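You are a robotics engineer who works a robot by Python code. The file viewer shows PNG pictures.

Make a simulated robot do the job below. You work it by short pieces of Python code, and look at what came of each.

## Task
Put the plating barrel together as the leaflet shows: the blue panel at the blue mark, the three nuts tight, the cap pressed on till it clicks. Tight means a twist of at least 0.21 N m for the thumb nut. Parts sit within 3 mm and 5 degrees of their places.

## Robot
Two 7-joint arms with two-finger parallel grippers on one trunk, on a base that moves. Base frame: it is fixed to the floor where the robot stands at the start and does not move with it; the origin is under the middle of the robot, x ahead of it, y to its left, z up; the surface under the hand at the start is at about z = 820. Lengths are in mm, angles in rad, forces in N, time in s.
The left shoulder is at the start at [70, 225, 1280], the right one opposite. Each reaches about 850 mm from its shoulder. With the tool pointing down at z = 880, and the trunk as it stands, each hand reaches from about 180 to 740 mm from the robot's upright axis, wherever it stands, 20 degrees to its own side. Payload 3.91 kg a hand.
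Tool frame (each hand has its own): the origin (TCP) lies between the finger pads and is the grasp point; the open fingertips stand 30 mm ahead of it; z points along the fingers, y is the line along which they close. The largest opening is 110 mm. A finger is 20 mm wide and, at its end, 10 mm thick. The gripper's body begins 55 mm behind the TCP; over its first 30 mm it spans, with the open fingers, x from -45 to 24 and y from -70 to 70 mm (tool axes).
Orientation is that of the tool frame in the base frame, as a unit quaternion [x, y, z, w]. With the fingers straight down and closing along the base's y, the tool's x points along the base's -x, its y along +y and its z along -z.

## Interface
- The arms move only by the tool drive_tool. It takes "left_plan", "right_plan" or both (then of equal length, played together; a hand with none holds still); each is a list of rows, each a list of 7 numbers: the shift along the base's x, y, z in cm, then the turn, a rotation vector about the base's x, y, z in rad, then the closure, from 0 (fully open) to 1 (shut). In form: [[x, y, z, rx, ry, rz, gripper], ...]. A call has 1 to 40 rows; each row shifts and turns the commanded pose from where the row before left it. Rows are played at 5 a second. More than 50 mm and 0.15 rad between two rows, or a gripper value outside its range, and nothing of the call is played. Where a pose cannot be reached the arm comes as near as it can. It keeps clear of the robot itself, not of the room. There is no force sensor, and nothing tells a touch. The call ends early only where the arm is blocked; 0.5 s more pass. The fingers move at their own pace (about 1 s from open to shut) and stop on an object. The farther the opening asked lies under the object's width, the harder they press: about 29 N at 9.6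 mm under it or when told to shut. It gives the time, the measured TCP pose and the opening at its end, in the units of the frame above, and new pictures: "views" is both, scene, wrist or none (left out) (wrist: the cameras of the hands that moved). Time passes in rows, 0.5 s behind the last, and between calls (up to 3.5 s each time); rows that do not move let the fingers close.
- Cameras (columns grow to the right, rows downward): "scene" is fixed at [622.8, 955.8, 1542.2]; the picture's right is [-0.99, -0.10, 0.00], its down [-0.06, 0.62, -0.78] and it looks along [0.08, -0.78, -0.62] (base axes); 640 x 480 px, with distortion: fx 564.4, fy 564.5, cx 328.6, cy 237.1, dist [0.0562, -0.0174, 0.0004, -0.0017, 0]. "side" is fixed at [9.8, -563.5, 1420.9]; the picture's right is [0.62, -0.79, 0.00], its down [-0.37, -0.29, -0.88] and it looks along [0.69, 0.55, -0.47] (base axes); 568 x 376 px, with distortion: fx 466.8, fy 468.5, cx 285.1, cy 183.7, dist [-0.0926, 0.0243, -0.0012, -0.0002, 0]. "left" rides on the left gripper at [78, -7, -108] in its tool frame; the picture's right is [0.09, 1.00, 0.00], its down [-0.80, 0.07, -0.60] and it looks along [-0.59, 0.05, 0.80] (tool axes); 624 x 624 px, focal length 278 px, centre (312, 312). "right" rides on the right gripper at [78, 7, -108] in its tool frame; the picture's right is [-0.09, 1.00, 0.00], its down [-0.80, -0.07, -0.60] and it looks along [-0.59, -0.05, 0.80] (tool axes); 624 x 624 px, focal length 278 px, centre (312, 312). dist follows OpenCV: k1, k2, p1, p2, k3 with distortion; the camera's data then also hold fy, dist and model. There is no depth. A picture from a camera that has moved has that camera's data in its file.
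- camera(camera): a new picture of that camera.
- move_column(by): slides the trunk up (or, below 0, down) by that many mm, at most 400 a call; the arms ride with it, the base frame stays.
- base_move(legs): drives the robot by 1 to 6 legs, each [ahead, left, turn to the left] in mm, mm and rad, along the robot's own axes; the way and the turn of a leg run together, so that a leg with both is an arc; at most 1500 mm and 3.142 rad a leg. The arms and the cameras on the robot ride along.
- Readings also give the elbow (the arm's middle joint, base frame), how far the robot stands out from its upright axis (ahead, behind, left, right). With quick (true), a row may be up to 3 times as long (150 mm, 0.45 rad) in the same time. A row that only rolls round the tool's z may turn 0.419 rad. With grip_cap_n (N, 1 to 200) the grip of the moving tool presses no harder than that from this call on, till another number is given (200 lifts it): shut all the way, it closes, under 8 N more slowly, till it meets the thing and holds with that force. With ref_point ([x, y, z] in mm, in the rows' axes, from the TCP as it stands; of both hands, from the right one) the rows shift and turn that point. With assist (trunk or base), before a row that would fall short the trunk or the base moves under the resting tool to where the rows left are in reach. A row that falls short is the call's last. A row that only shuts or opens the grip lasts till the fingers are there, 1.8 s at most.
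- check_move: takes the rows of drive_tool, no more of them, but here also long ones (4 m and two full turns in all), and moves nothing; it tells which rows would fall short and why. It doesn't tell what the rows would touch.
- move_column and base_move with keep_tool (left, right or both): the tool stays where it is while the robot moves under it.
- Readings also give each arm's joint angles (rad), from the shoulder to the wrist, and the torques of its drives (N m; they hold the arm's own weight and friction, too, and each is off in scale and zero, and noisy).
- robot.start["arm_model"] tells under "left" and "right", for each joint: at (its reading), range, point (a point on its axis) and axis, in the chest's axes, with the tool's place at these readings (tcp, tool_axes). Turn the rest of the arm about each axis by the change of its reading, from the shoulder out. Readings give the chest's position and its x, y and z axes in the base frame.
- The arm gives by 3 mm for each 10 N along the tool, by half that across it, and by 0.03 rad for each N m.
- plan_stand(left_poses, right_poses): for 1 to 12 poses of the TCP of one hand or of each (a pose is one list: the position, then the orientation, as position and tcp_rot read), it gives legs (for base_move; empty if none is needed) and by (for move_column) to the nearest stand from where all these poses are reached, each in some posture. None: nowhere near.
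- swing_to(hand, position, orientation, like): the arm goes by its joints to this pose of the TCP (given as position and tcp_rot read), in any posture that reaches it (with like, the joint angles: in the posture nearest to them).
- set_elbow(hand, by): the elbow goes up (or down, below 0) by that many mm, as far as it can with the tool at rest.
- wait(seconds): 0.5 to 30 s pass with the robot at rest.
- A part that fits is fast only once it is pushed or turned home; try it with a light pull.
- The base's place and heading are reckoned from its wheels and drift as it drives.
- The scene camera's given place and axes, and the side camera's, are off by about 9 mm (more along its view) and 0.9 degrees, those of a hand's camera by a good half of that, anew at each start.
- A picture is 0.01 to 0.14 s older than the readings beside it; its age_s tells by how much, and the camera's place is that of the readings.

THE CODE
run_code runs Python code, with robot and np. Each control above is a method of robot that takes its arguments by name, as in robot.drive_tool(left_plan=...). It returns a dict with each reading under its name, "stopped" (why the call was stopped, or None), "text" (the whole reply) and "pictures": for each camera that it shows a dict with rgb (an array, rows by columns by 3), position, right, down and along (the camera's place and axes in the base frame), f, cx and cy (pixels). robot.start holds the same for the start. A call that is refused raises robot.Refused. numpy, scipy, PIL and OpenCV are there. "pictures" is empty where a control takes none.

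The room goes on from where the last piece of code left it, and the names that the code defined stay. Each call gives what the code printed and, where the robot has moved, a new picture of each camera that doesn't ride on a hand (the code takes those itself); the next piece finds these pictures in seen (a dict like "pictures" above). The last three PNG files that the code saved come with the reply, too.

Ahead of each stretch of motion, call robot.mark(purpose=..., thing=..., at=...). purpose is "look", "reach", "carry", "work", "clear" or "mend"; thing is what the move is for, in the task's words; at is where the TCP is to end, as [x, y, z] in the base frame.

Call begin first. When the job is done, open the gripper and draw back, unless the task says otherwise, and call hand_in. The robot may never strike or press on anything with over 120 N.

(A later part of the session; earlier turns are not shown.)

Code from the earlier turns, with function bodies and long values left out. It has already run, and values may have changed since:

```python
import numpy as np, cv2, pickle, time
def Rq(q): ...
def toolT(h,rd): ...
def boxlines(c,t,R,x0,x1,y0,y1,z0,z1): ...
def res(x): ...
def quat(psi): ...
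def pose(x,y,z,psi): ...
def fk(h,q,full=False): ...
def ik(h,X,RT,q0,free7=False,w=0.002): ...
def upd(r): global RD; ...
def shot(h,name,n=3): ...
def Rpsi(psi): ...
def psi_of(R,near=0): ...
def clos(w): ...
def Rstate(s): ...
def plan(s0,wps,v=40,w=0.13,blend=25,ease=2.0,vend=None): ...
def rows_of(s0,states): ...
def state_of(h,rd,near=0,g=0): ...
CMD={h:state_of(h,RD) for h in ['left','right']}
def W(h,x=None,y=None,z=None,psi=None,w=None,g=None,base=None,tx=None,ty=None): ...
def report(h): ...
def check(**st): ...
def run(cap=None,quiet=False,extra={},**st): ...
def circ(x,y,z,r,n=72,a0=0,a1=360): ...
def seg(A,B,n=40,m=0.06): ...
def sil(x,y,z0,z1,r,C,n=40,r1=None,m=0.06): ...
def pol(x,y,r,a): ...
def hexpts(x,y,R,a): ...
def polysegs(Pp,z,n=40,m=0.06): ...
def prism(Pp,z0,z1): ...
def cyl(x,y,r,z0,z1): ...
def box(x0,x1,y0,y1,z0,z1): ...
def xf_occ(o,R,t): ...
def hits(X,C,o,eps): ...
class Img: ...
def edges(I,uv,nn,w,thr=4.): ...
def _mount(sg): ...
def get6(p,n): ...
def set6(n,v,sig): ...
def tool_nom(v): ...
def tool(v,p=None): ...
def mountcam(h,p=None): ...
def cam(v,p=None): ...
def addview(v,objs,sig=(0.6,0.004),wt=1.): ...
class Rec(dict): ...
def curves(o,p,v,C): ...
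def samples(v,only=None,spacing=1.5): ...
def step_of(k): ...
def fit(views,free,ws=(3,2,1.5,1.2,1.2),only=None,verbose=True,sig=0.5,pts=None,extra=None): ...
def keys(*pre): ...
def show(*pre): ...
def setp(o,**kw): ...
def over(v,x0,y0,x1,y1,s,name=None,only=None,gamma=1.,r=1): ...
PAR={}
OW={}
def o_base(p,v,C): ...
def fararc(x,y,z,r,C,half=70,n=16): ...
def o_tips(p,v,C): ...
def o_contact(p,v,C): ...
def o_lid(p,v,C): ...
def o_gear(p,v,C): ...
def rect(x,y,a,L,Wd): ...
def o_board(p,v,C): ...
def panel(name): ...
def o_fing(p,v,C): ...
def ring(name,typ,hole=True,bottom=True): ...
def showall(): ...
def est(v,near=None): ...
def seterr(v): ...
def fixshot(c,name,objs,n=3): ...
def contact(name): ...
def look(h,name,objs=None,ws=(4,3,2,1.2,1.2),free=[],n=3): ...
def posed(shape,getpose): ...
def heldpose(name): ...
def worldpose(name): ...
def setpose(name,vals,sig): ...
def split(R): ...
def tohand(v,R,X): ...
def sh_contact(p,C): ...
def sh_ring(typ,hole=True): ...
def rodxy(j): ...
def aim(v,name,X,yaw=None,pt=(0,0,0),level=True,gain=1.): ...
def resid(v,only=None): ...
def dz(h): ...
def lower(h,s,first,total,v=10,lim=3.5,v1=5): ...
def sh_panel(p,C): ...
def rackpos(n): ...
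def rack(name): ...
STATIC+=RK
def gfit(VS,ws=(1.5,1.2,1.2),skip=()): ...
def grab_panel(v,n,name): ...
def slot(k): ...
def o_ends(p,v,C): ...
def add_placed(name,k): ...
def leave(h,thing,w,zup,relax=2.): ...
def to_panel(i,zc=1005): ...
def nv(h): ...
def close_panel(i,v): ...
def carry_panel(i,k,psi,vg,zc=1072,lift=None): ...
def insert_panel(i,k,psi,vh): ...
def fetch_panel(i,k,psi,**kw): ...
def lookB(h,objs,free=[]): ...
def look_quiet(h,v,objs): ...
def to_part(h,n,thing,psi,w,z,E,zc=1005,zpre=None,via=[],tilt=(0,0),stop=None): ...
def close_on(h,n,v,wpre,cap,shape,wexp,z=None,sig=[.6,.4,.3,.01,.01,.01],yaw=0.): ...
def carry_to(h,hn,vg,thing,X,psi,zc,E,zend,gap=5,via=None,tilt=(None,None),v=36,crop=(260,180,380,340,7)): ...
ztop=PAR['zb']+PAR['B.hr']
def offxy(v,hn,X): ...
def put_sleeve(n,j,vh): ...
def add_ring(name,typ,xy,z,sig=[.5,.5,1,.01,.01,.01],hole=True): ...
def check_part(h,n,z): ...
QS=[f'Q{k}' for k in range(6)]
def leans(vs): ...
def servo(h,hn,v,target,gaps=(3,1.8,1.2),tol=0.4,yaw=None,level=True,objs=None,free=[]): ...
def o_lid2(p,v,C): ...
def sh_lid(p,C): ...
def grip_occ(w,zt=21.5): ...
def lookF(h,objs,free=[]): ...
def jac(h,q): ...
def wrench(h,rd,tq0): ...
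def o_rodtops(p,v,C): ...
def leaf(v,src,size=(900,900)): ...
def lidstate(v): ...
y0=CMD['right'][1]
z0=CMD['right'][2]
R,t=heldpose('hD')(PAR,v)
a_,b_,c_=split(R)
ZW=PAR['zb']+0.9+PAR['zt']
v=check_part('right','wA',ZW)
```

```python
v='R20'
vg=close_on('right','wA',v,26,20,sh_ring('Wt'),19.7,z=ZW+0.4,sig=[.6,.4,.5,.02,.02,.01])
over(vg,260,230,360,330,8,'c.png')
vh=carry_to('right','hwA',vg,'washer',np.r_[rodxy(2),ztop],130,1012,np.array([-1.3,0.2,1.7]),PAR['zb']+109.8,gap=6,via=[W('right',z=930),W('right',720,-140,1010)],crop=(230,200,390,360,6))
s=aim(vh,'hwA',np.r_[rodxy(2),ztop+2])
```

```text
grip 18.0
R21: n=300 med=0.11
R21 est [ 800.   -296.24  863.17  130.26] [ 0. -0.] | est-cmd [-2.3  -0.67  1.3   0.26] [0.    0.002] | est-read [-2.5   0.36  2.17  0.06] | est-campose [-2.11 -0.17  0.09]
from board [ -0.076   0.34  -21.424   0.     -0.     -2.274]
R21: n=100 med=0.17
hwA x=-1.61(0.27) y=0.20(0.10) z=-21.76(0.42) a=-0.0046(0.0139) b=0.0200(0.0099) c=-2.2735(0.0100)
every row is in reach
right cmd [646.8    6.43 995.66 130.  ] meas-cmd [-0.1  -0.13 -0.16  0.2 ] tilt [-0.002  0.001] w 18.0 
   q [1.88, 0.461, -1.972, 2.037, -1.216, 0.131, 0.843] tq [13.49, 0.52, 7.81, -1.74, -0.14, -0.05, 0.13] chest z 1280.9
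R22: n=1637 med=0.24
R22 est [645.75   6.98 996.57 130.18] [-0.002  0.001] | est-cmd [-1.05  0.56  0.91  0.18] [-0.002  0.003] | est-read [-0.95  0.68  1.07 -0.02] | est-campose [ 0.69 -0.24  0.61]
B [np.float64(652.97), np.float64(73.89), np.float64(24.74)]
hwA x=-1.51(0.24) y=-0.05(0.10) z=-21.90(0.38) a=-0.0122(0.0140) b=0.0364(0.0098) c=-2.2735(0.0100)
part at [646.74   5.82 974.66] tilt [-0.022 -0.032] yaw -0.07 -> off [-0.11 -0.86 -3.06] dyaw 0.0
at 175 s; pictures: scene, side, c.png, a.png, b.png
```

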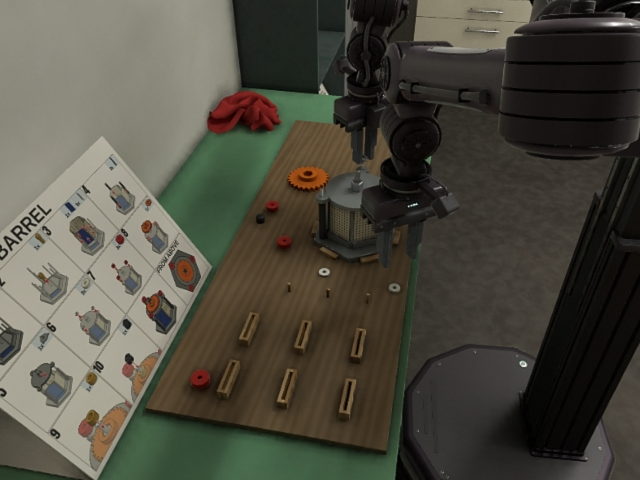

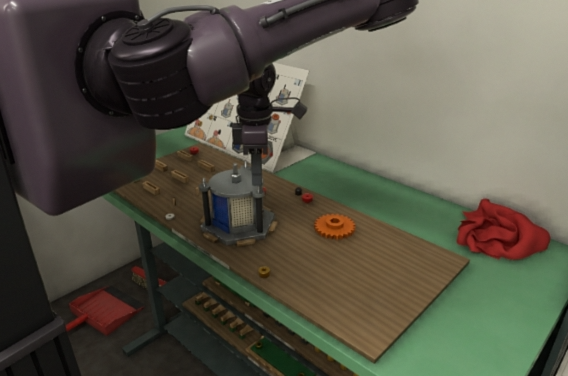

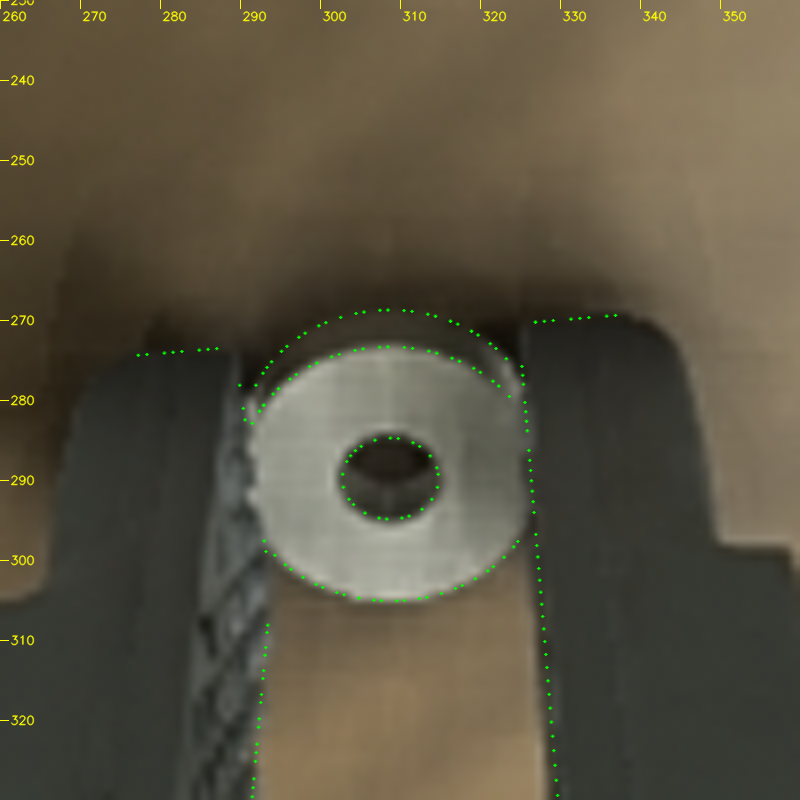

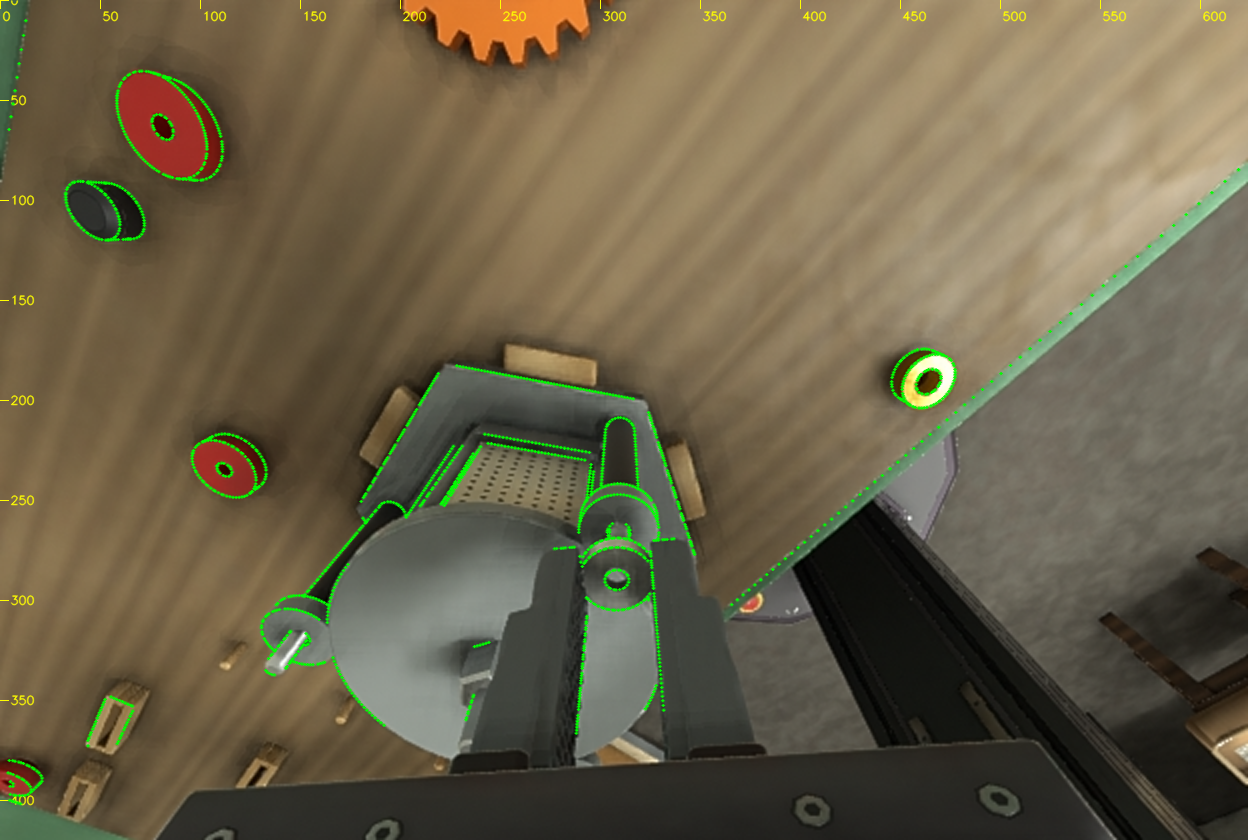

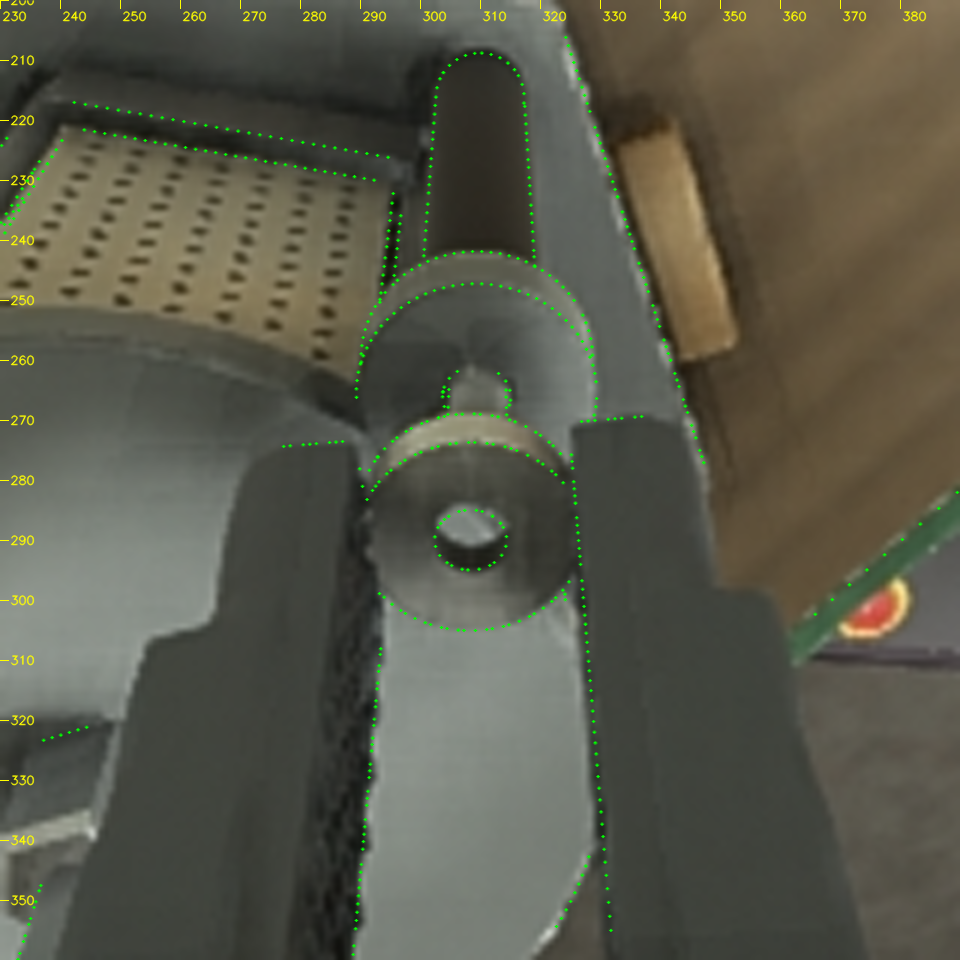

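```python
def refit_flat(hn,vs,z,sz):
    d=get6(PAR,hn); d[2]=z; d[3:5]=0; setpose(hn,d,[2,2,sz,.004,.004,.01]); fit(vs,keys(hn),only=[hn],ws=(2,1.5,1.2)); show(hn)
refit_flat('hwA',[vg,vh],-22.5,0.4)
EARTOP=PAR['pD.z']+PAR['Dt.h']; print(EARTOP)
def put_ring(h,hn,j,vh,zseat,first=6,tol=0.55):
    v,s,o=servo(h,hn,vh,lambda:np.r_[rodxy(j),ztop],gaps=(2.5,1.5),tol=tol,level=False); assert o<0.9
    e=dz(h); ok=lower(h,s,first,ztop-PAR['zb']-zseat+0.7,v=6,lim=max(e,0.)+2.8)
    v=lookB(h,STATIC+[hn]); aim(v,hn,np.r_[rodxy(j),PAR['zb']+zseat],level=False)
    over(v,230,200,390,360,6,'b.png'); return ok,v
ok,v=put_ring('right','hwA',2,vh,EARTOP); print(ok)
```

```text
R21: n=100 med=0.18 | R22: n=102 med=0.22
hwA x=-0.84(0.17) y=-0.02(0.06) z=-22.87(0.29) a=-0.0006(0.0039) b=0.0027(0.0037) c=-2.2734(0.0100)
109.7478909446628
part at [646.29   6.31 973.69] tilt [-0.004 -0.001] yaw -0.07 -> off [ 0.34 -1.34 -1.59] dyaw 0.0
R23: n=1613 med=0.25
R23 est [646.18   5.34 996.04 130.19] [-0.002 -0.001] | est-cmd [-0.96  0.25  1.97  0.19] [-0.002  0.002] | est-read [-0.22  0.64  1.14 -0.01] | est-campose [2.04 0.66 0.22]
B [np.float64(652.97), np.float64(73.88), np.float64(24.78)]
part at [646.75   4.66 973.17] tilt [-0.003 -0.003] yaw -0.07 -> off [-0.08  0.29 -3.56] dyaw 0.0
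after first: dz 0.3 [13.76, -0.49, 7.23, -1.95, -0.32, -0.05, 0.15]
right cmd [647.06   5.37 971.69 130.  ] meas-cmd [-2.06 -0.27 -0.29  0.2 ] tilt [-0.001  0.003] w 18.0 
   q [1.841, 0.447, -2.018, 2.018, -1.173, 0.08, 0.833] tq [14.02, 0.3, 7.28, -1.42, -0.45, -0.09, 0.21] chest z 1280.4
R24: n=1583 med=0.26
R24 est [645.39   5.51 973.72 130.16] [-0.001  0.001] | est-cmd [-1.68  0.14  2.03  0.16] [-0.001  0.003] | est-read [ 0.39  0.41  2.32 -0.04] | est-campose [-0.56  0.5   1.37]
B [np.float64(653.01), np.float64(73.84), np.float64(24.73)]
part at [645.93   4.85 950.85] tilt [-0.003 -0.002] yaw -0.1 -> off [0.73 0.07 0.65] dyaw 0.0
True
at 178 s; pictures: scene, side, b.png
```

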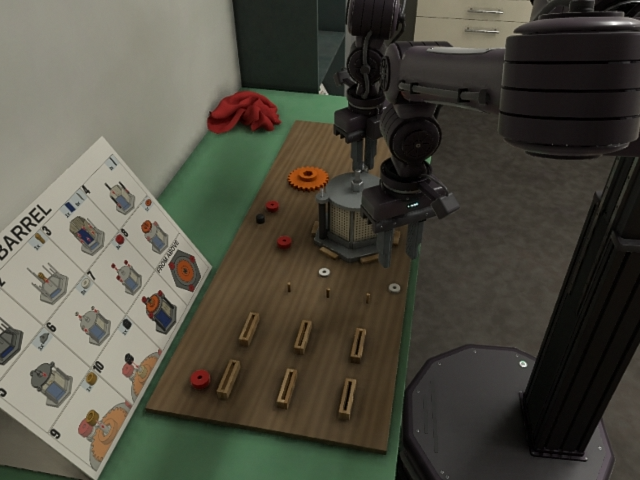

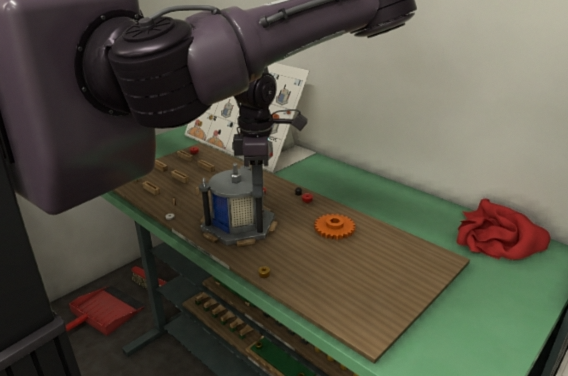

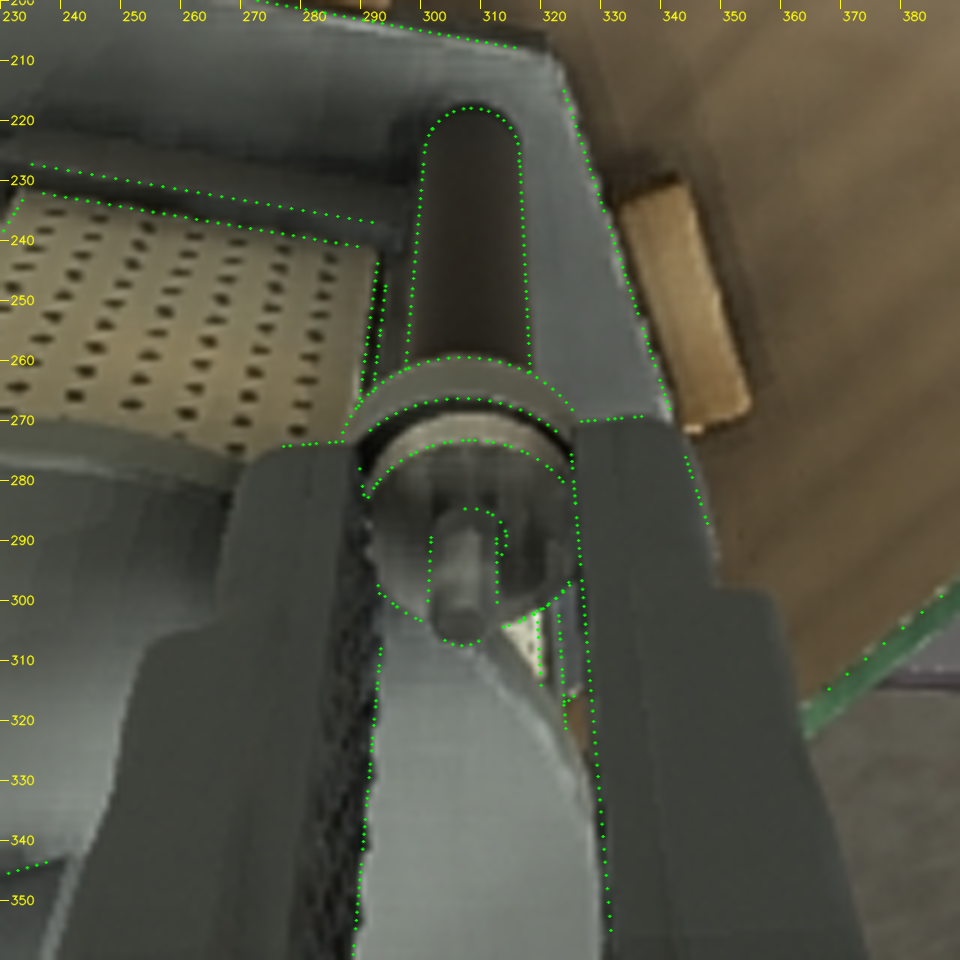

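```python
st=leave('right','washer',32,1010,relax=0.5); add_ring('pW2','Wt',rodxy(2),EARTOP)
robot.mark(purpose='clear',thing='washer',at=[780,-150,1000])
st+=plan(st[-1],[W('right',z=1015,w=34),W('right',780,-150,1000,200,w=44)],v=40,blend=20,ease=3)
check(right=st); run(right=st)
to_part('left','wB','washer',-50,36,ZW,[-0.8,-1.6,2.6],zc=None,zpre=915,stop=ZW+6,tilt=(-0.001,-0.003))
v=nv('left'); look('left',v,free=keys('wB')); print('off',np.array([PAR['wB.x'],PAR['wB.y'],ZW])-est(v)[:3])
over(v,0,0,624,420,2,'a.png');
```

```text
every row is in reach
right cmd [ 780. -150. 1000.  200.] meas-cmd [-1.6  -0.3   0.1   0.04] tilt [-0.002 -0.   ] w 44.0 
   q [1.981, 0.656, -2.232, 1.627, -1.148, 0.297, -0.993] tq [15.95, -2.15, 8.15, -3.74, -0.12, -0.06, 0.11] chest z 1280.5
every row is in reach
left cmd [575.04 222.63 867.94 -50.  ] meas-cmd [-1.44 -1.03  1.16 -0.31] tilt [0. 0.] w 35.7 
   q [1.632, 0.621, -2.215, 2.159, -1.021, -0.283, 2.135] tq [14.72, 0.82, 3.8, 2.14, -0.15, 0.19, 0.02] chest z 1277.5
L49: n=319 med=0.17
L49 est [573.89 220.86 871.18 -50.28] [-0.003  0.002] | est-cmd [-1.15 -1.77  3.24 -0.28] [-0.002  0.005] | est-read [ 0.29 -0.74  2.08  0.03] | est-campose [-0.13  0.53  0.51]
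off [ 0.601  0.01  -6.641]
at 185 s; pictures: scene, side, a.png
```

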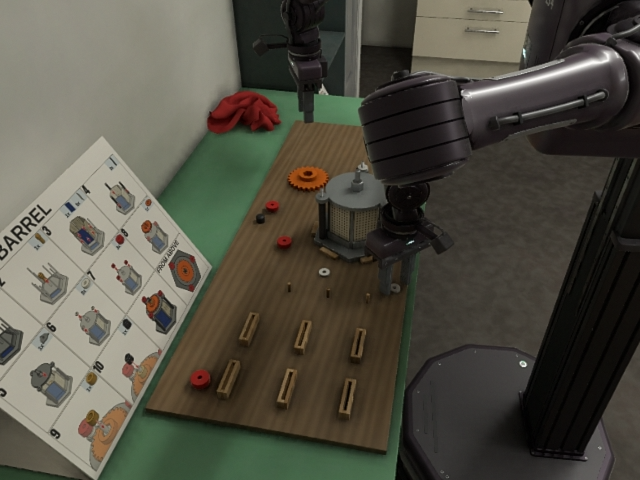

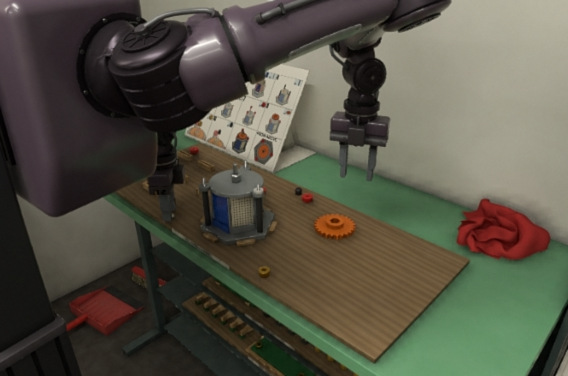

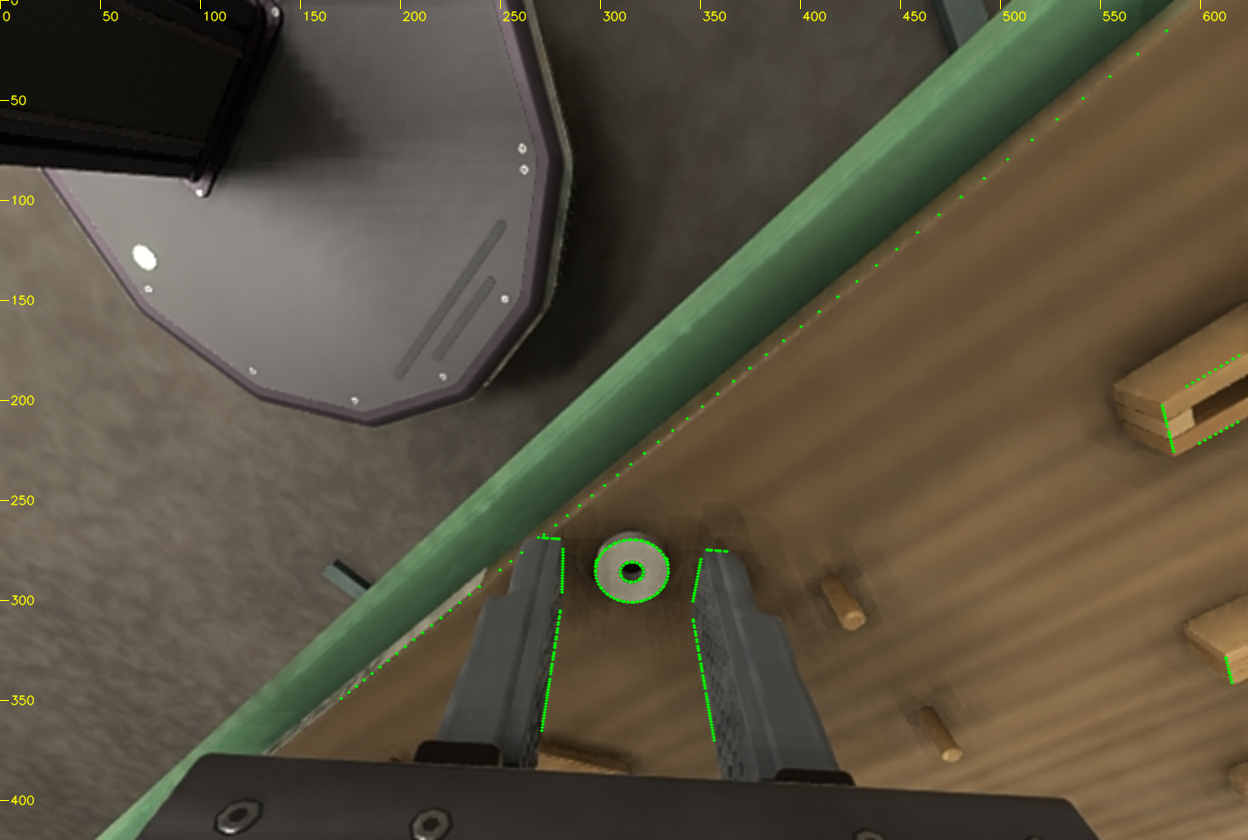

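```python
vg=close_on('left','wB',v,26,20,sh_ring('Wt'),19.,z=ZW+0.2,sig=[.6,.4,.5,.004,.004,.01])
vh=carry_to('left','hwB',vg,'washer',np.r_[rodxy(1),ztop],-70,1012,np.array([-0.5,-1.8,3.4]),PAR['zb']+EARTOP,gap=6,crop=(230,200,390,360,6))
refit_flat('hwB',[vg,vh],PAR['hwB.z'],0.5)
s=aim(vh,'hwB',np.r_[rodxy(1),ztop+2])
```

```text
grip 18.8
L50: n=179 med=0.36
L50 est [574.79 220.01 865.68 -50.12] [0.    0.006] | est-cmd [-0.86 -2.63  4.18 -0.12] [0.001 0.009] | est-read [-0.01 -0.79  1.68  0.08] | est-campose [ 0.23  0.69 -0.15]
from board [ -0.76    0.432 -23.942   0.005  -0.004   0.875]
L50: n=102 med=0.14
hwB x=0.17(0.22) y=0.02(0.07) z=-24.03(0.35) a=0.0046(0.0039) b=-0.0042(0.0039) c=0.8749(0.0100)
every row is in reach
left cmd [596.93 115.76 996.24 -70.  ] meas-cmd [-0.03 -2.46  2.66 -0.05] tilt [0.003 0.008] w 18.8 
   q [1.88, 0.325, -1.916, 2.122, -1.211, 0.127, 2.115] tq [15.54, 1.77, 4.53, -0.9, -0.06, 0.02, 0.08] chest z 1280.1
L51: n=1359 med=0.25
L51 est [ 597.16  113.78 1000.64  -70.28] [-0.002  0.004] | est-cmd [ 0.23 -1.99  4.4  -0.28] [-0.001  0.007] | est-read [ 0.26  0.48  1.74 -0.23] | est-campose [ 1.06  0.26 -0.12]
B [np.float64(653.0), np.float64(74.02), np.float64(24.86)]
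hwB x=0.40(0.22) y=0.11(0.08) z=-24.28(0.37) a=0.0045(0.0039) b=-0.0023(0.0039) c=0.8749(0.0100)
L50: n=103 med=0.15 | L51: n=98 med=0.23
hwB x=0.39(0.19) y=0.07(0.05) z=-24.37(0.31) a=-0.0001(0.0039) b=0.0009(0.0038) c=0.8749(0.0100)
part at [597.24 113.39 976.27] tilt [-0.001  0.005] yaw -20.15 -> off [-0.84  0.46 -4.67] dyaw 0.0
at 189 s; pictures: scene, side, a.png, b.png
```

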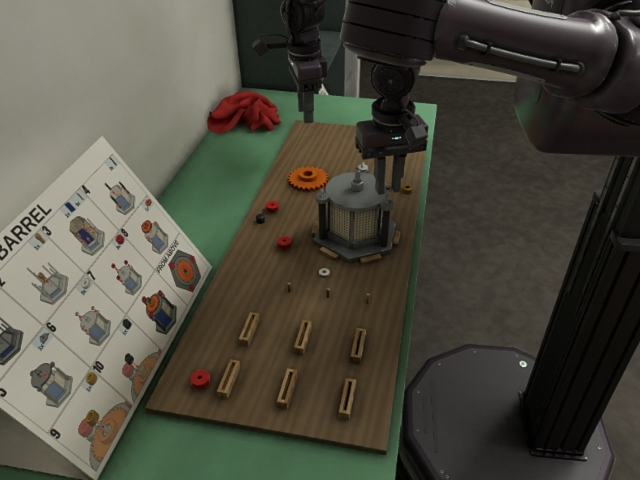

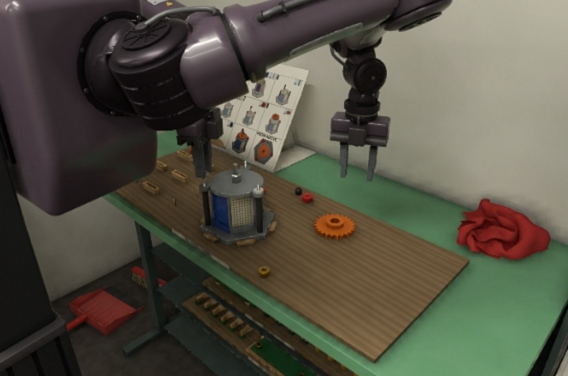

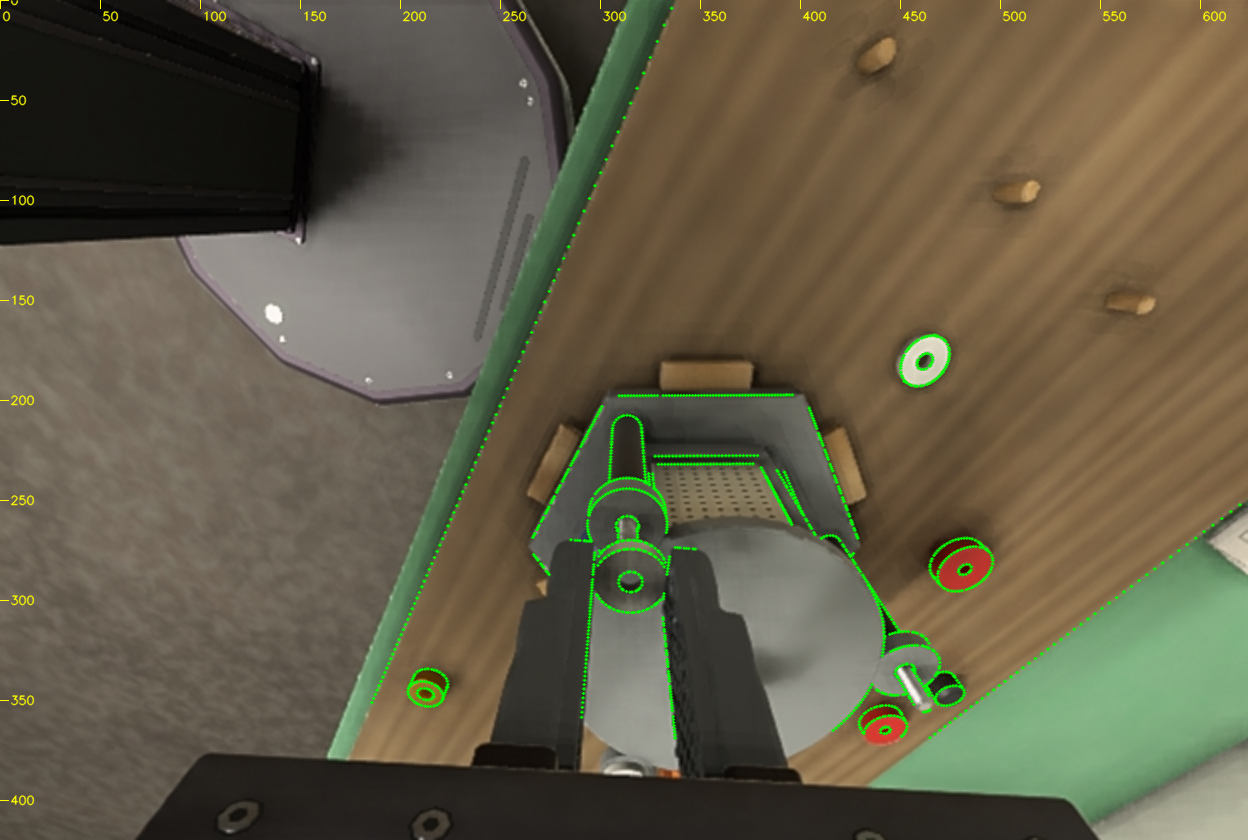

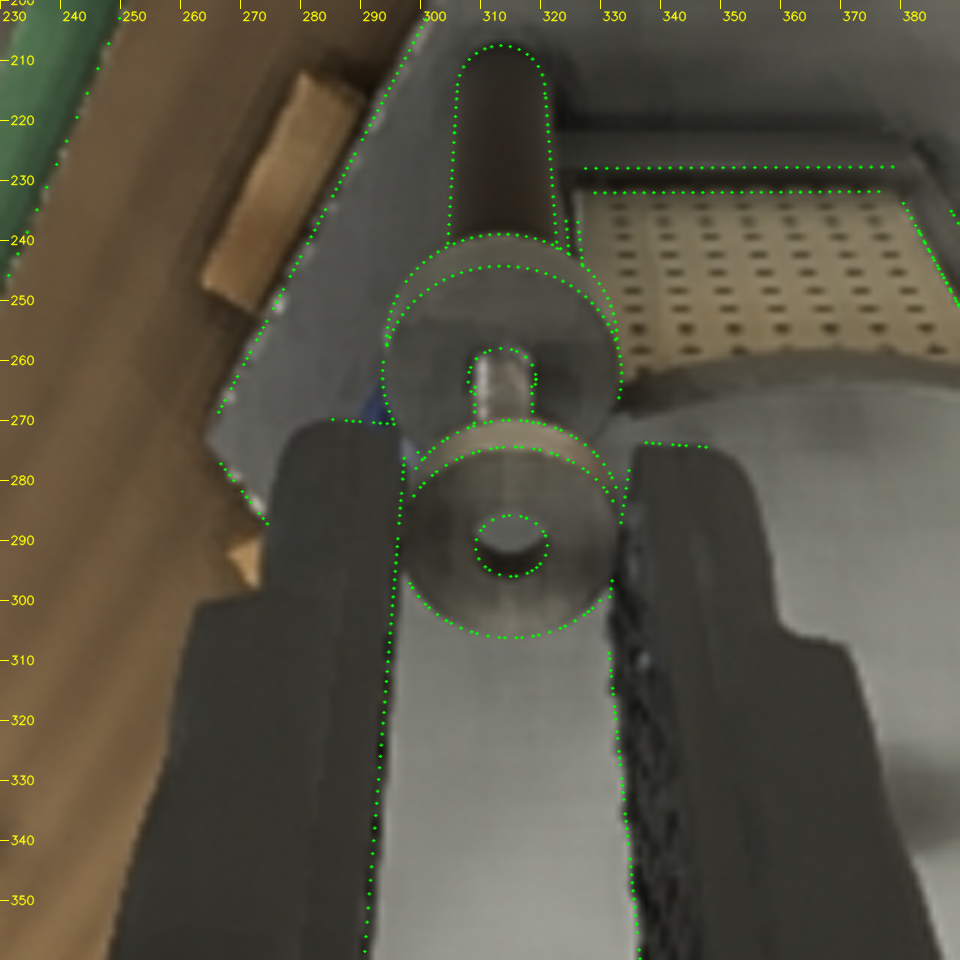

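```python
refit_flat('hwB',[vg,vh],-23.8,0.15)
ok,v=put_ring('left','hwB',1,vh,EARTOP); print(ok)
```

```text
L50: n=104 med=0.17 | L51: n=99 med=0.29
hwB x=0.08(0.09) y=0.03(0.05) z=-23.86(0.14) a=-0.0001(0.0039) b=0.0020(0.0037) c=0.8750(0.0100)
part at [597.1  113.66 976.78] tilt [0.    0.005] yaw -20.15 -> off [-0.7   0.19 -4.68] dyaw 0.0
L52: n=1306 med=0.25
L52 est [595.64 115.33 995.16 -70.2 ] [-0.002  0.004] | est-cmd [-0.59 -0.62  3.6  -0.2 ] [-0.001  0.007] | est-read [-0.06  0.63  0.36 -0.15] | est-campose [-0.68  1.23 -0.55]
B [np.float64(652.85), np.float64(74.15), np.float64(24.8)]
part at [595.6  115.22 971.3 ] tilt [-0.     0.005] yaw -20.07 -> off [ 0.69 -1.17 -0.2 ] dyaw 0.0
L53: n=1299 med=0.25
L53 est [595.86 114.1  994.75 -70.22] [-0.001  0.004] | est-cmd [-1.07 -0.68  3.39 -0.22] [-0.     0.006] | est-read [ 0.06  0.3   0.35 -0.17] | est-campose [-1.11  0.91 -1.02]
B [np.float64(652.86), np.float64(74.19), np.float64(24.87)]
part at [595.83 114.   970.89] tilt [0.001 0.004] yaw -20.09 -> off [ 0.43  0.01 -1.29] dyaw 0.0
after first: dz 1.92 [15.21, 1.32, 4.46, -0.78, -0.08, 0.01, 0.06]
left cmd [597.35 114.8  971.27 -70.  ] meas-cmd [-0.25 -0.9   1.13 -0.05] tilt [0.003 0.008] w 18.8 
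   q [1.84, 0.305, -1.97, 2.098, -1.171, 0.068, 2.101] tq [14.98, 0.96, 4.32, -0.95, -0.04, 0.06, -0.01] chest z 1280.1
L54: n=1128 med=0.25
L54 est [596.21 114.1  974.81 -70.24] [-0.001  0.002] | est-cmd [-1.14 -0.7   3.54 -0.25] [-0.     0.005] | est-read [-0.89  0.2   2.41 -0.2 ] | est-campose [-1.08 -0.15  0.1 ]
B [np.float64(652.94), np.float64(74.1), np.float64(24.73)]
part at [596.22 114.   950.95] tilt [0.001 0.003] yaw -20.11 -> off [0.22 0.07 0.55] dyaw 0.0
True
at 192 s; pictures: scene, side, b.png
```

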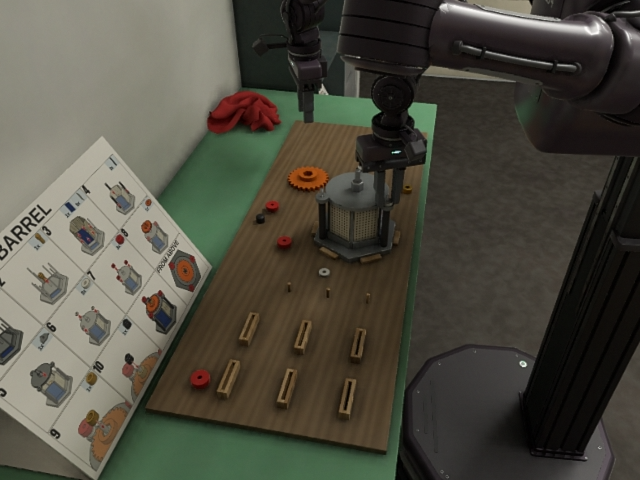

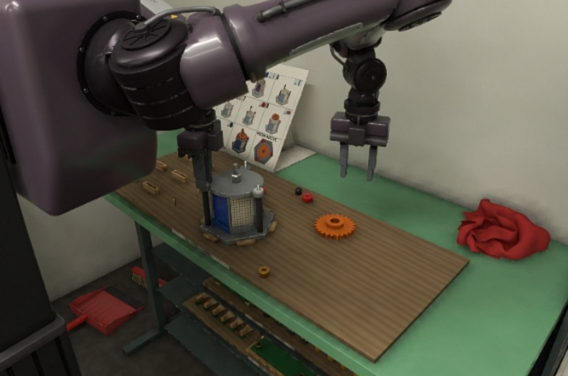

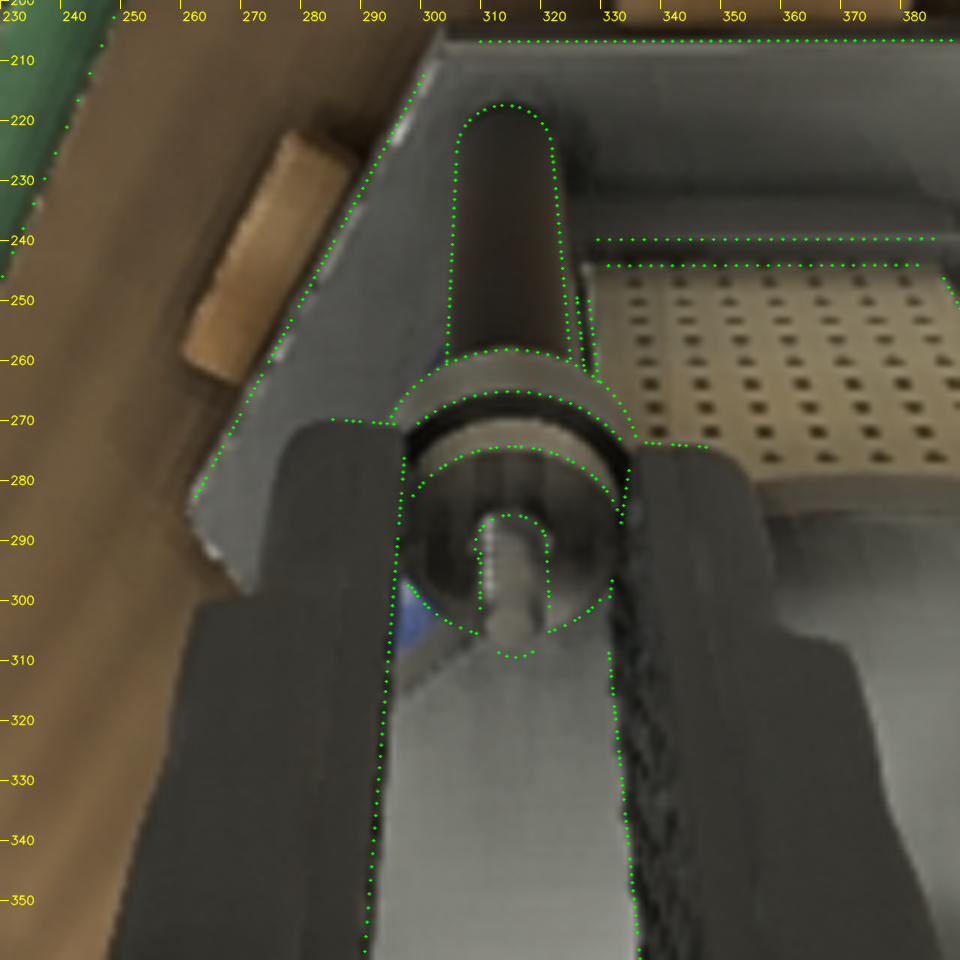

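```python
run(left=leave('left','washer',32,1010,relax=0.5),quiet=True); add_ring('pW1','Wt',rodxy(1),EARTOP)
to_part('left','wC','washer',-100,36,ZW,[-1.2,-1.6,3.3],zc=1010,zpre=1005,stop=ZW+5,tilt=(-0.001,-0.003))
v=nv('left'); look('left',v,free=keys('wC')); print('off',np.array([PAR['wC.x'],PAR['wC.y'],ZW])-est(v)[:3])
over(v,0,0,624,420,2,'a.png');
```

```text
every row is in reach
left cmd [ 703.69  194.17  866.24 -100.  ] meas-cmd [ 0.01 -0.67  3.36 -0.3 ] tilt [0.002 0.004] w 35.8 
   q [1.7, 0.396, -2.241, 1.716, -0.941, 0.033, 1.11] tq [18.57, 0.33, 4.3, -0.49, -0.15, 0.1, 0.06] chest z 1277.7
L55: n=337 med=0.21
L55 est [ 704.17  193.2   870.77 -100.43] [0.002 0.005] | est-cmd [ 0.48 -0.97  4.53 -0.43] [0.003 0.008] | est-read [ 0.47 -0.3   1.17 -0.13] | est-campose [0.06 1.28 0.72]
off [-0.935 -0.602 -6.233]
at 196 s; pictures: scene, side, a.png
```

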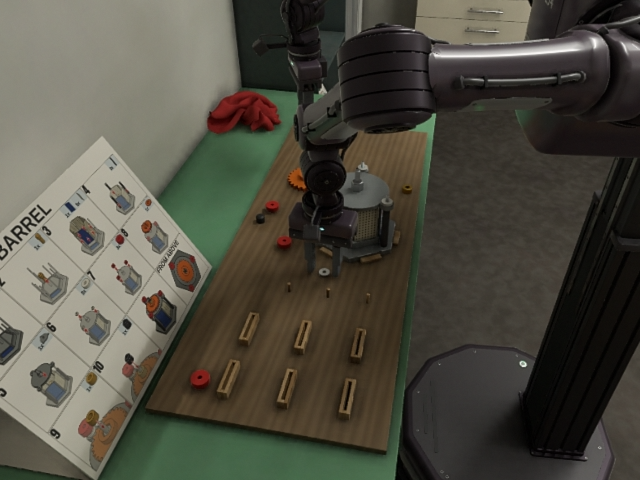

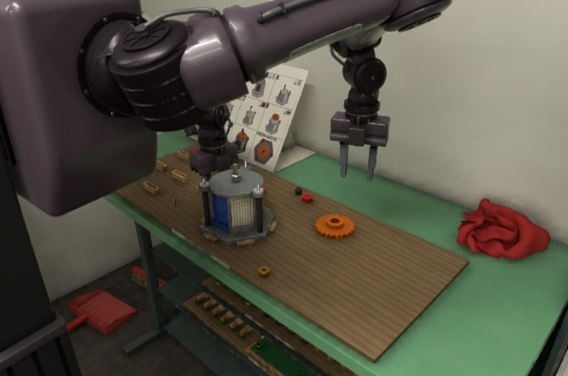

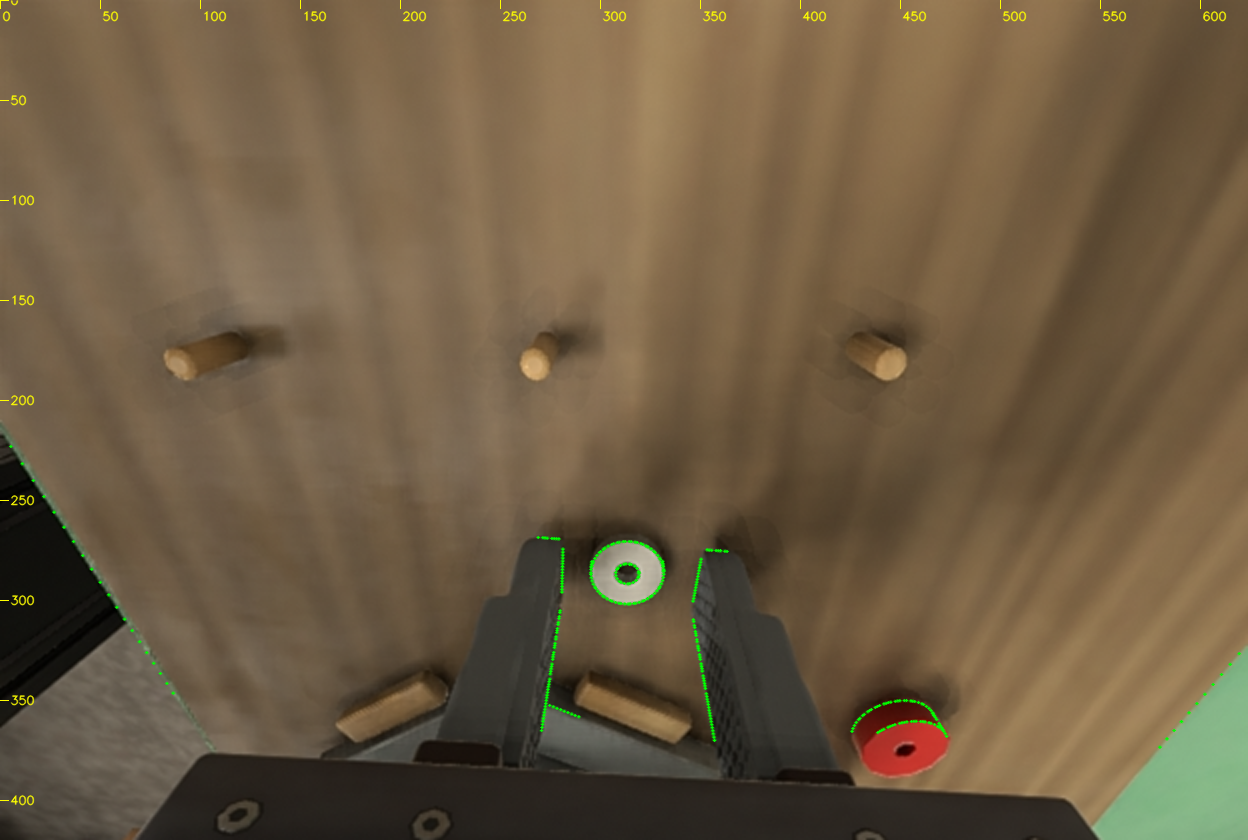

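```python
vg=close_on('left','wC',v,26,20,sh_ring('Wt'),19.,z=ZW-0.2,sig=[.6,.4,.3,.004,.004,.01])
z_=tohand(vg,np.eye(3),np.array([PAR['wC.x'],PAR['wC.y'],PAR['zb']]))[2]
vh=carry_to('left','hwC',vg,'washer',np.r_[rodxy(0),ztop],-120,1012,np.array([-0.9,-2.2,3.8]),PAR['zb']+EARTOP,gap=5,crop=(230,200,390,360,6))
refit_flat('hwC',[vg,vh],z_,0.2)
s=aim(vh,'hwC',np.r_[rodxy(0),ztop+2])
```

```text
grip 19.0
L56: n=205 med=0.29
L56 est [ 703.29  191.54  865.23 -100.35] [0.003 0.003] | est-cmd [ 0.54 -2.03  5.43 -0.35] [0.004 0.006] | est-read [0.29 0.84 2.23 0.04] | est-campose [0.08 0.57 0.8 ]
from board [ -0.978  -0.162 -23.494   0.004  -0.002   1.751]
L56: n=105 med=0.18
hwC x=-0.60(0.16) y=-0.07(0.06) z=-23.65(0.26) a=0.0040(0.0039) b=0.0001(0.0038) c=1.7514(0.0100)
every row is in reach
left cmd [ 716.47  104.7   994.45 -120.  ] meas-cmd [-0.07 -2.3   2.55 -0.15] tilt [ 0.003 -0.001] w 19.0 
   q [1.939, 0.202, -2.075, 1.702, -1.103, 0.297, 0.953] tq [18.1, 1.53, 4.37, -2.72, -0.21, 0.15, -0.01] chest z 1280.3
L57: n=1516 med=0.25
L57 est [ 715.39  103.06  999.04 -120.16] [ 0.002 -0.004] | est-cmd [-1.08 -1.64  4.59 -0.16] [ 0.003 -0.001] | est-read [-1.01  0.66  2.04 -0.  ] | est-campose [-1.29  1.24 -0.02]
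B [np.float64(652.91), np.float64(74.16), np.float64(24.84)]
hwC x=-0.49(0.16) y=0.02(0.08) z=-23.84(0.26) a=0.0039(0.0040) b=0.0013(0.0039) c=1.7515(0.0100)
L56: n=105 med=0.17 | L57: n=100 med=0.34
hwC x=-0.62(0.11) y=-0.07(0.05) z=-23.65(0.18) a=0.0002(0.0039) b=0.0031(0.0036) c=1.7515(0.0100)
part at [715.73 103.67 975.39] tilt [ 0.004 -0.006] yaw -19.8 -> off [-0.01 -0.44 -3.79] dyaw 0.0
at 200 s; pictures: scene, side, a.png, b.png
```

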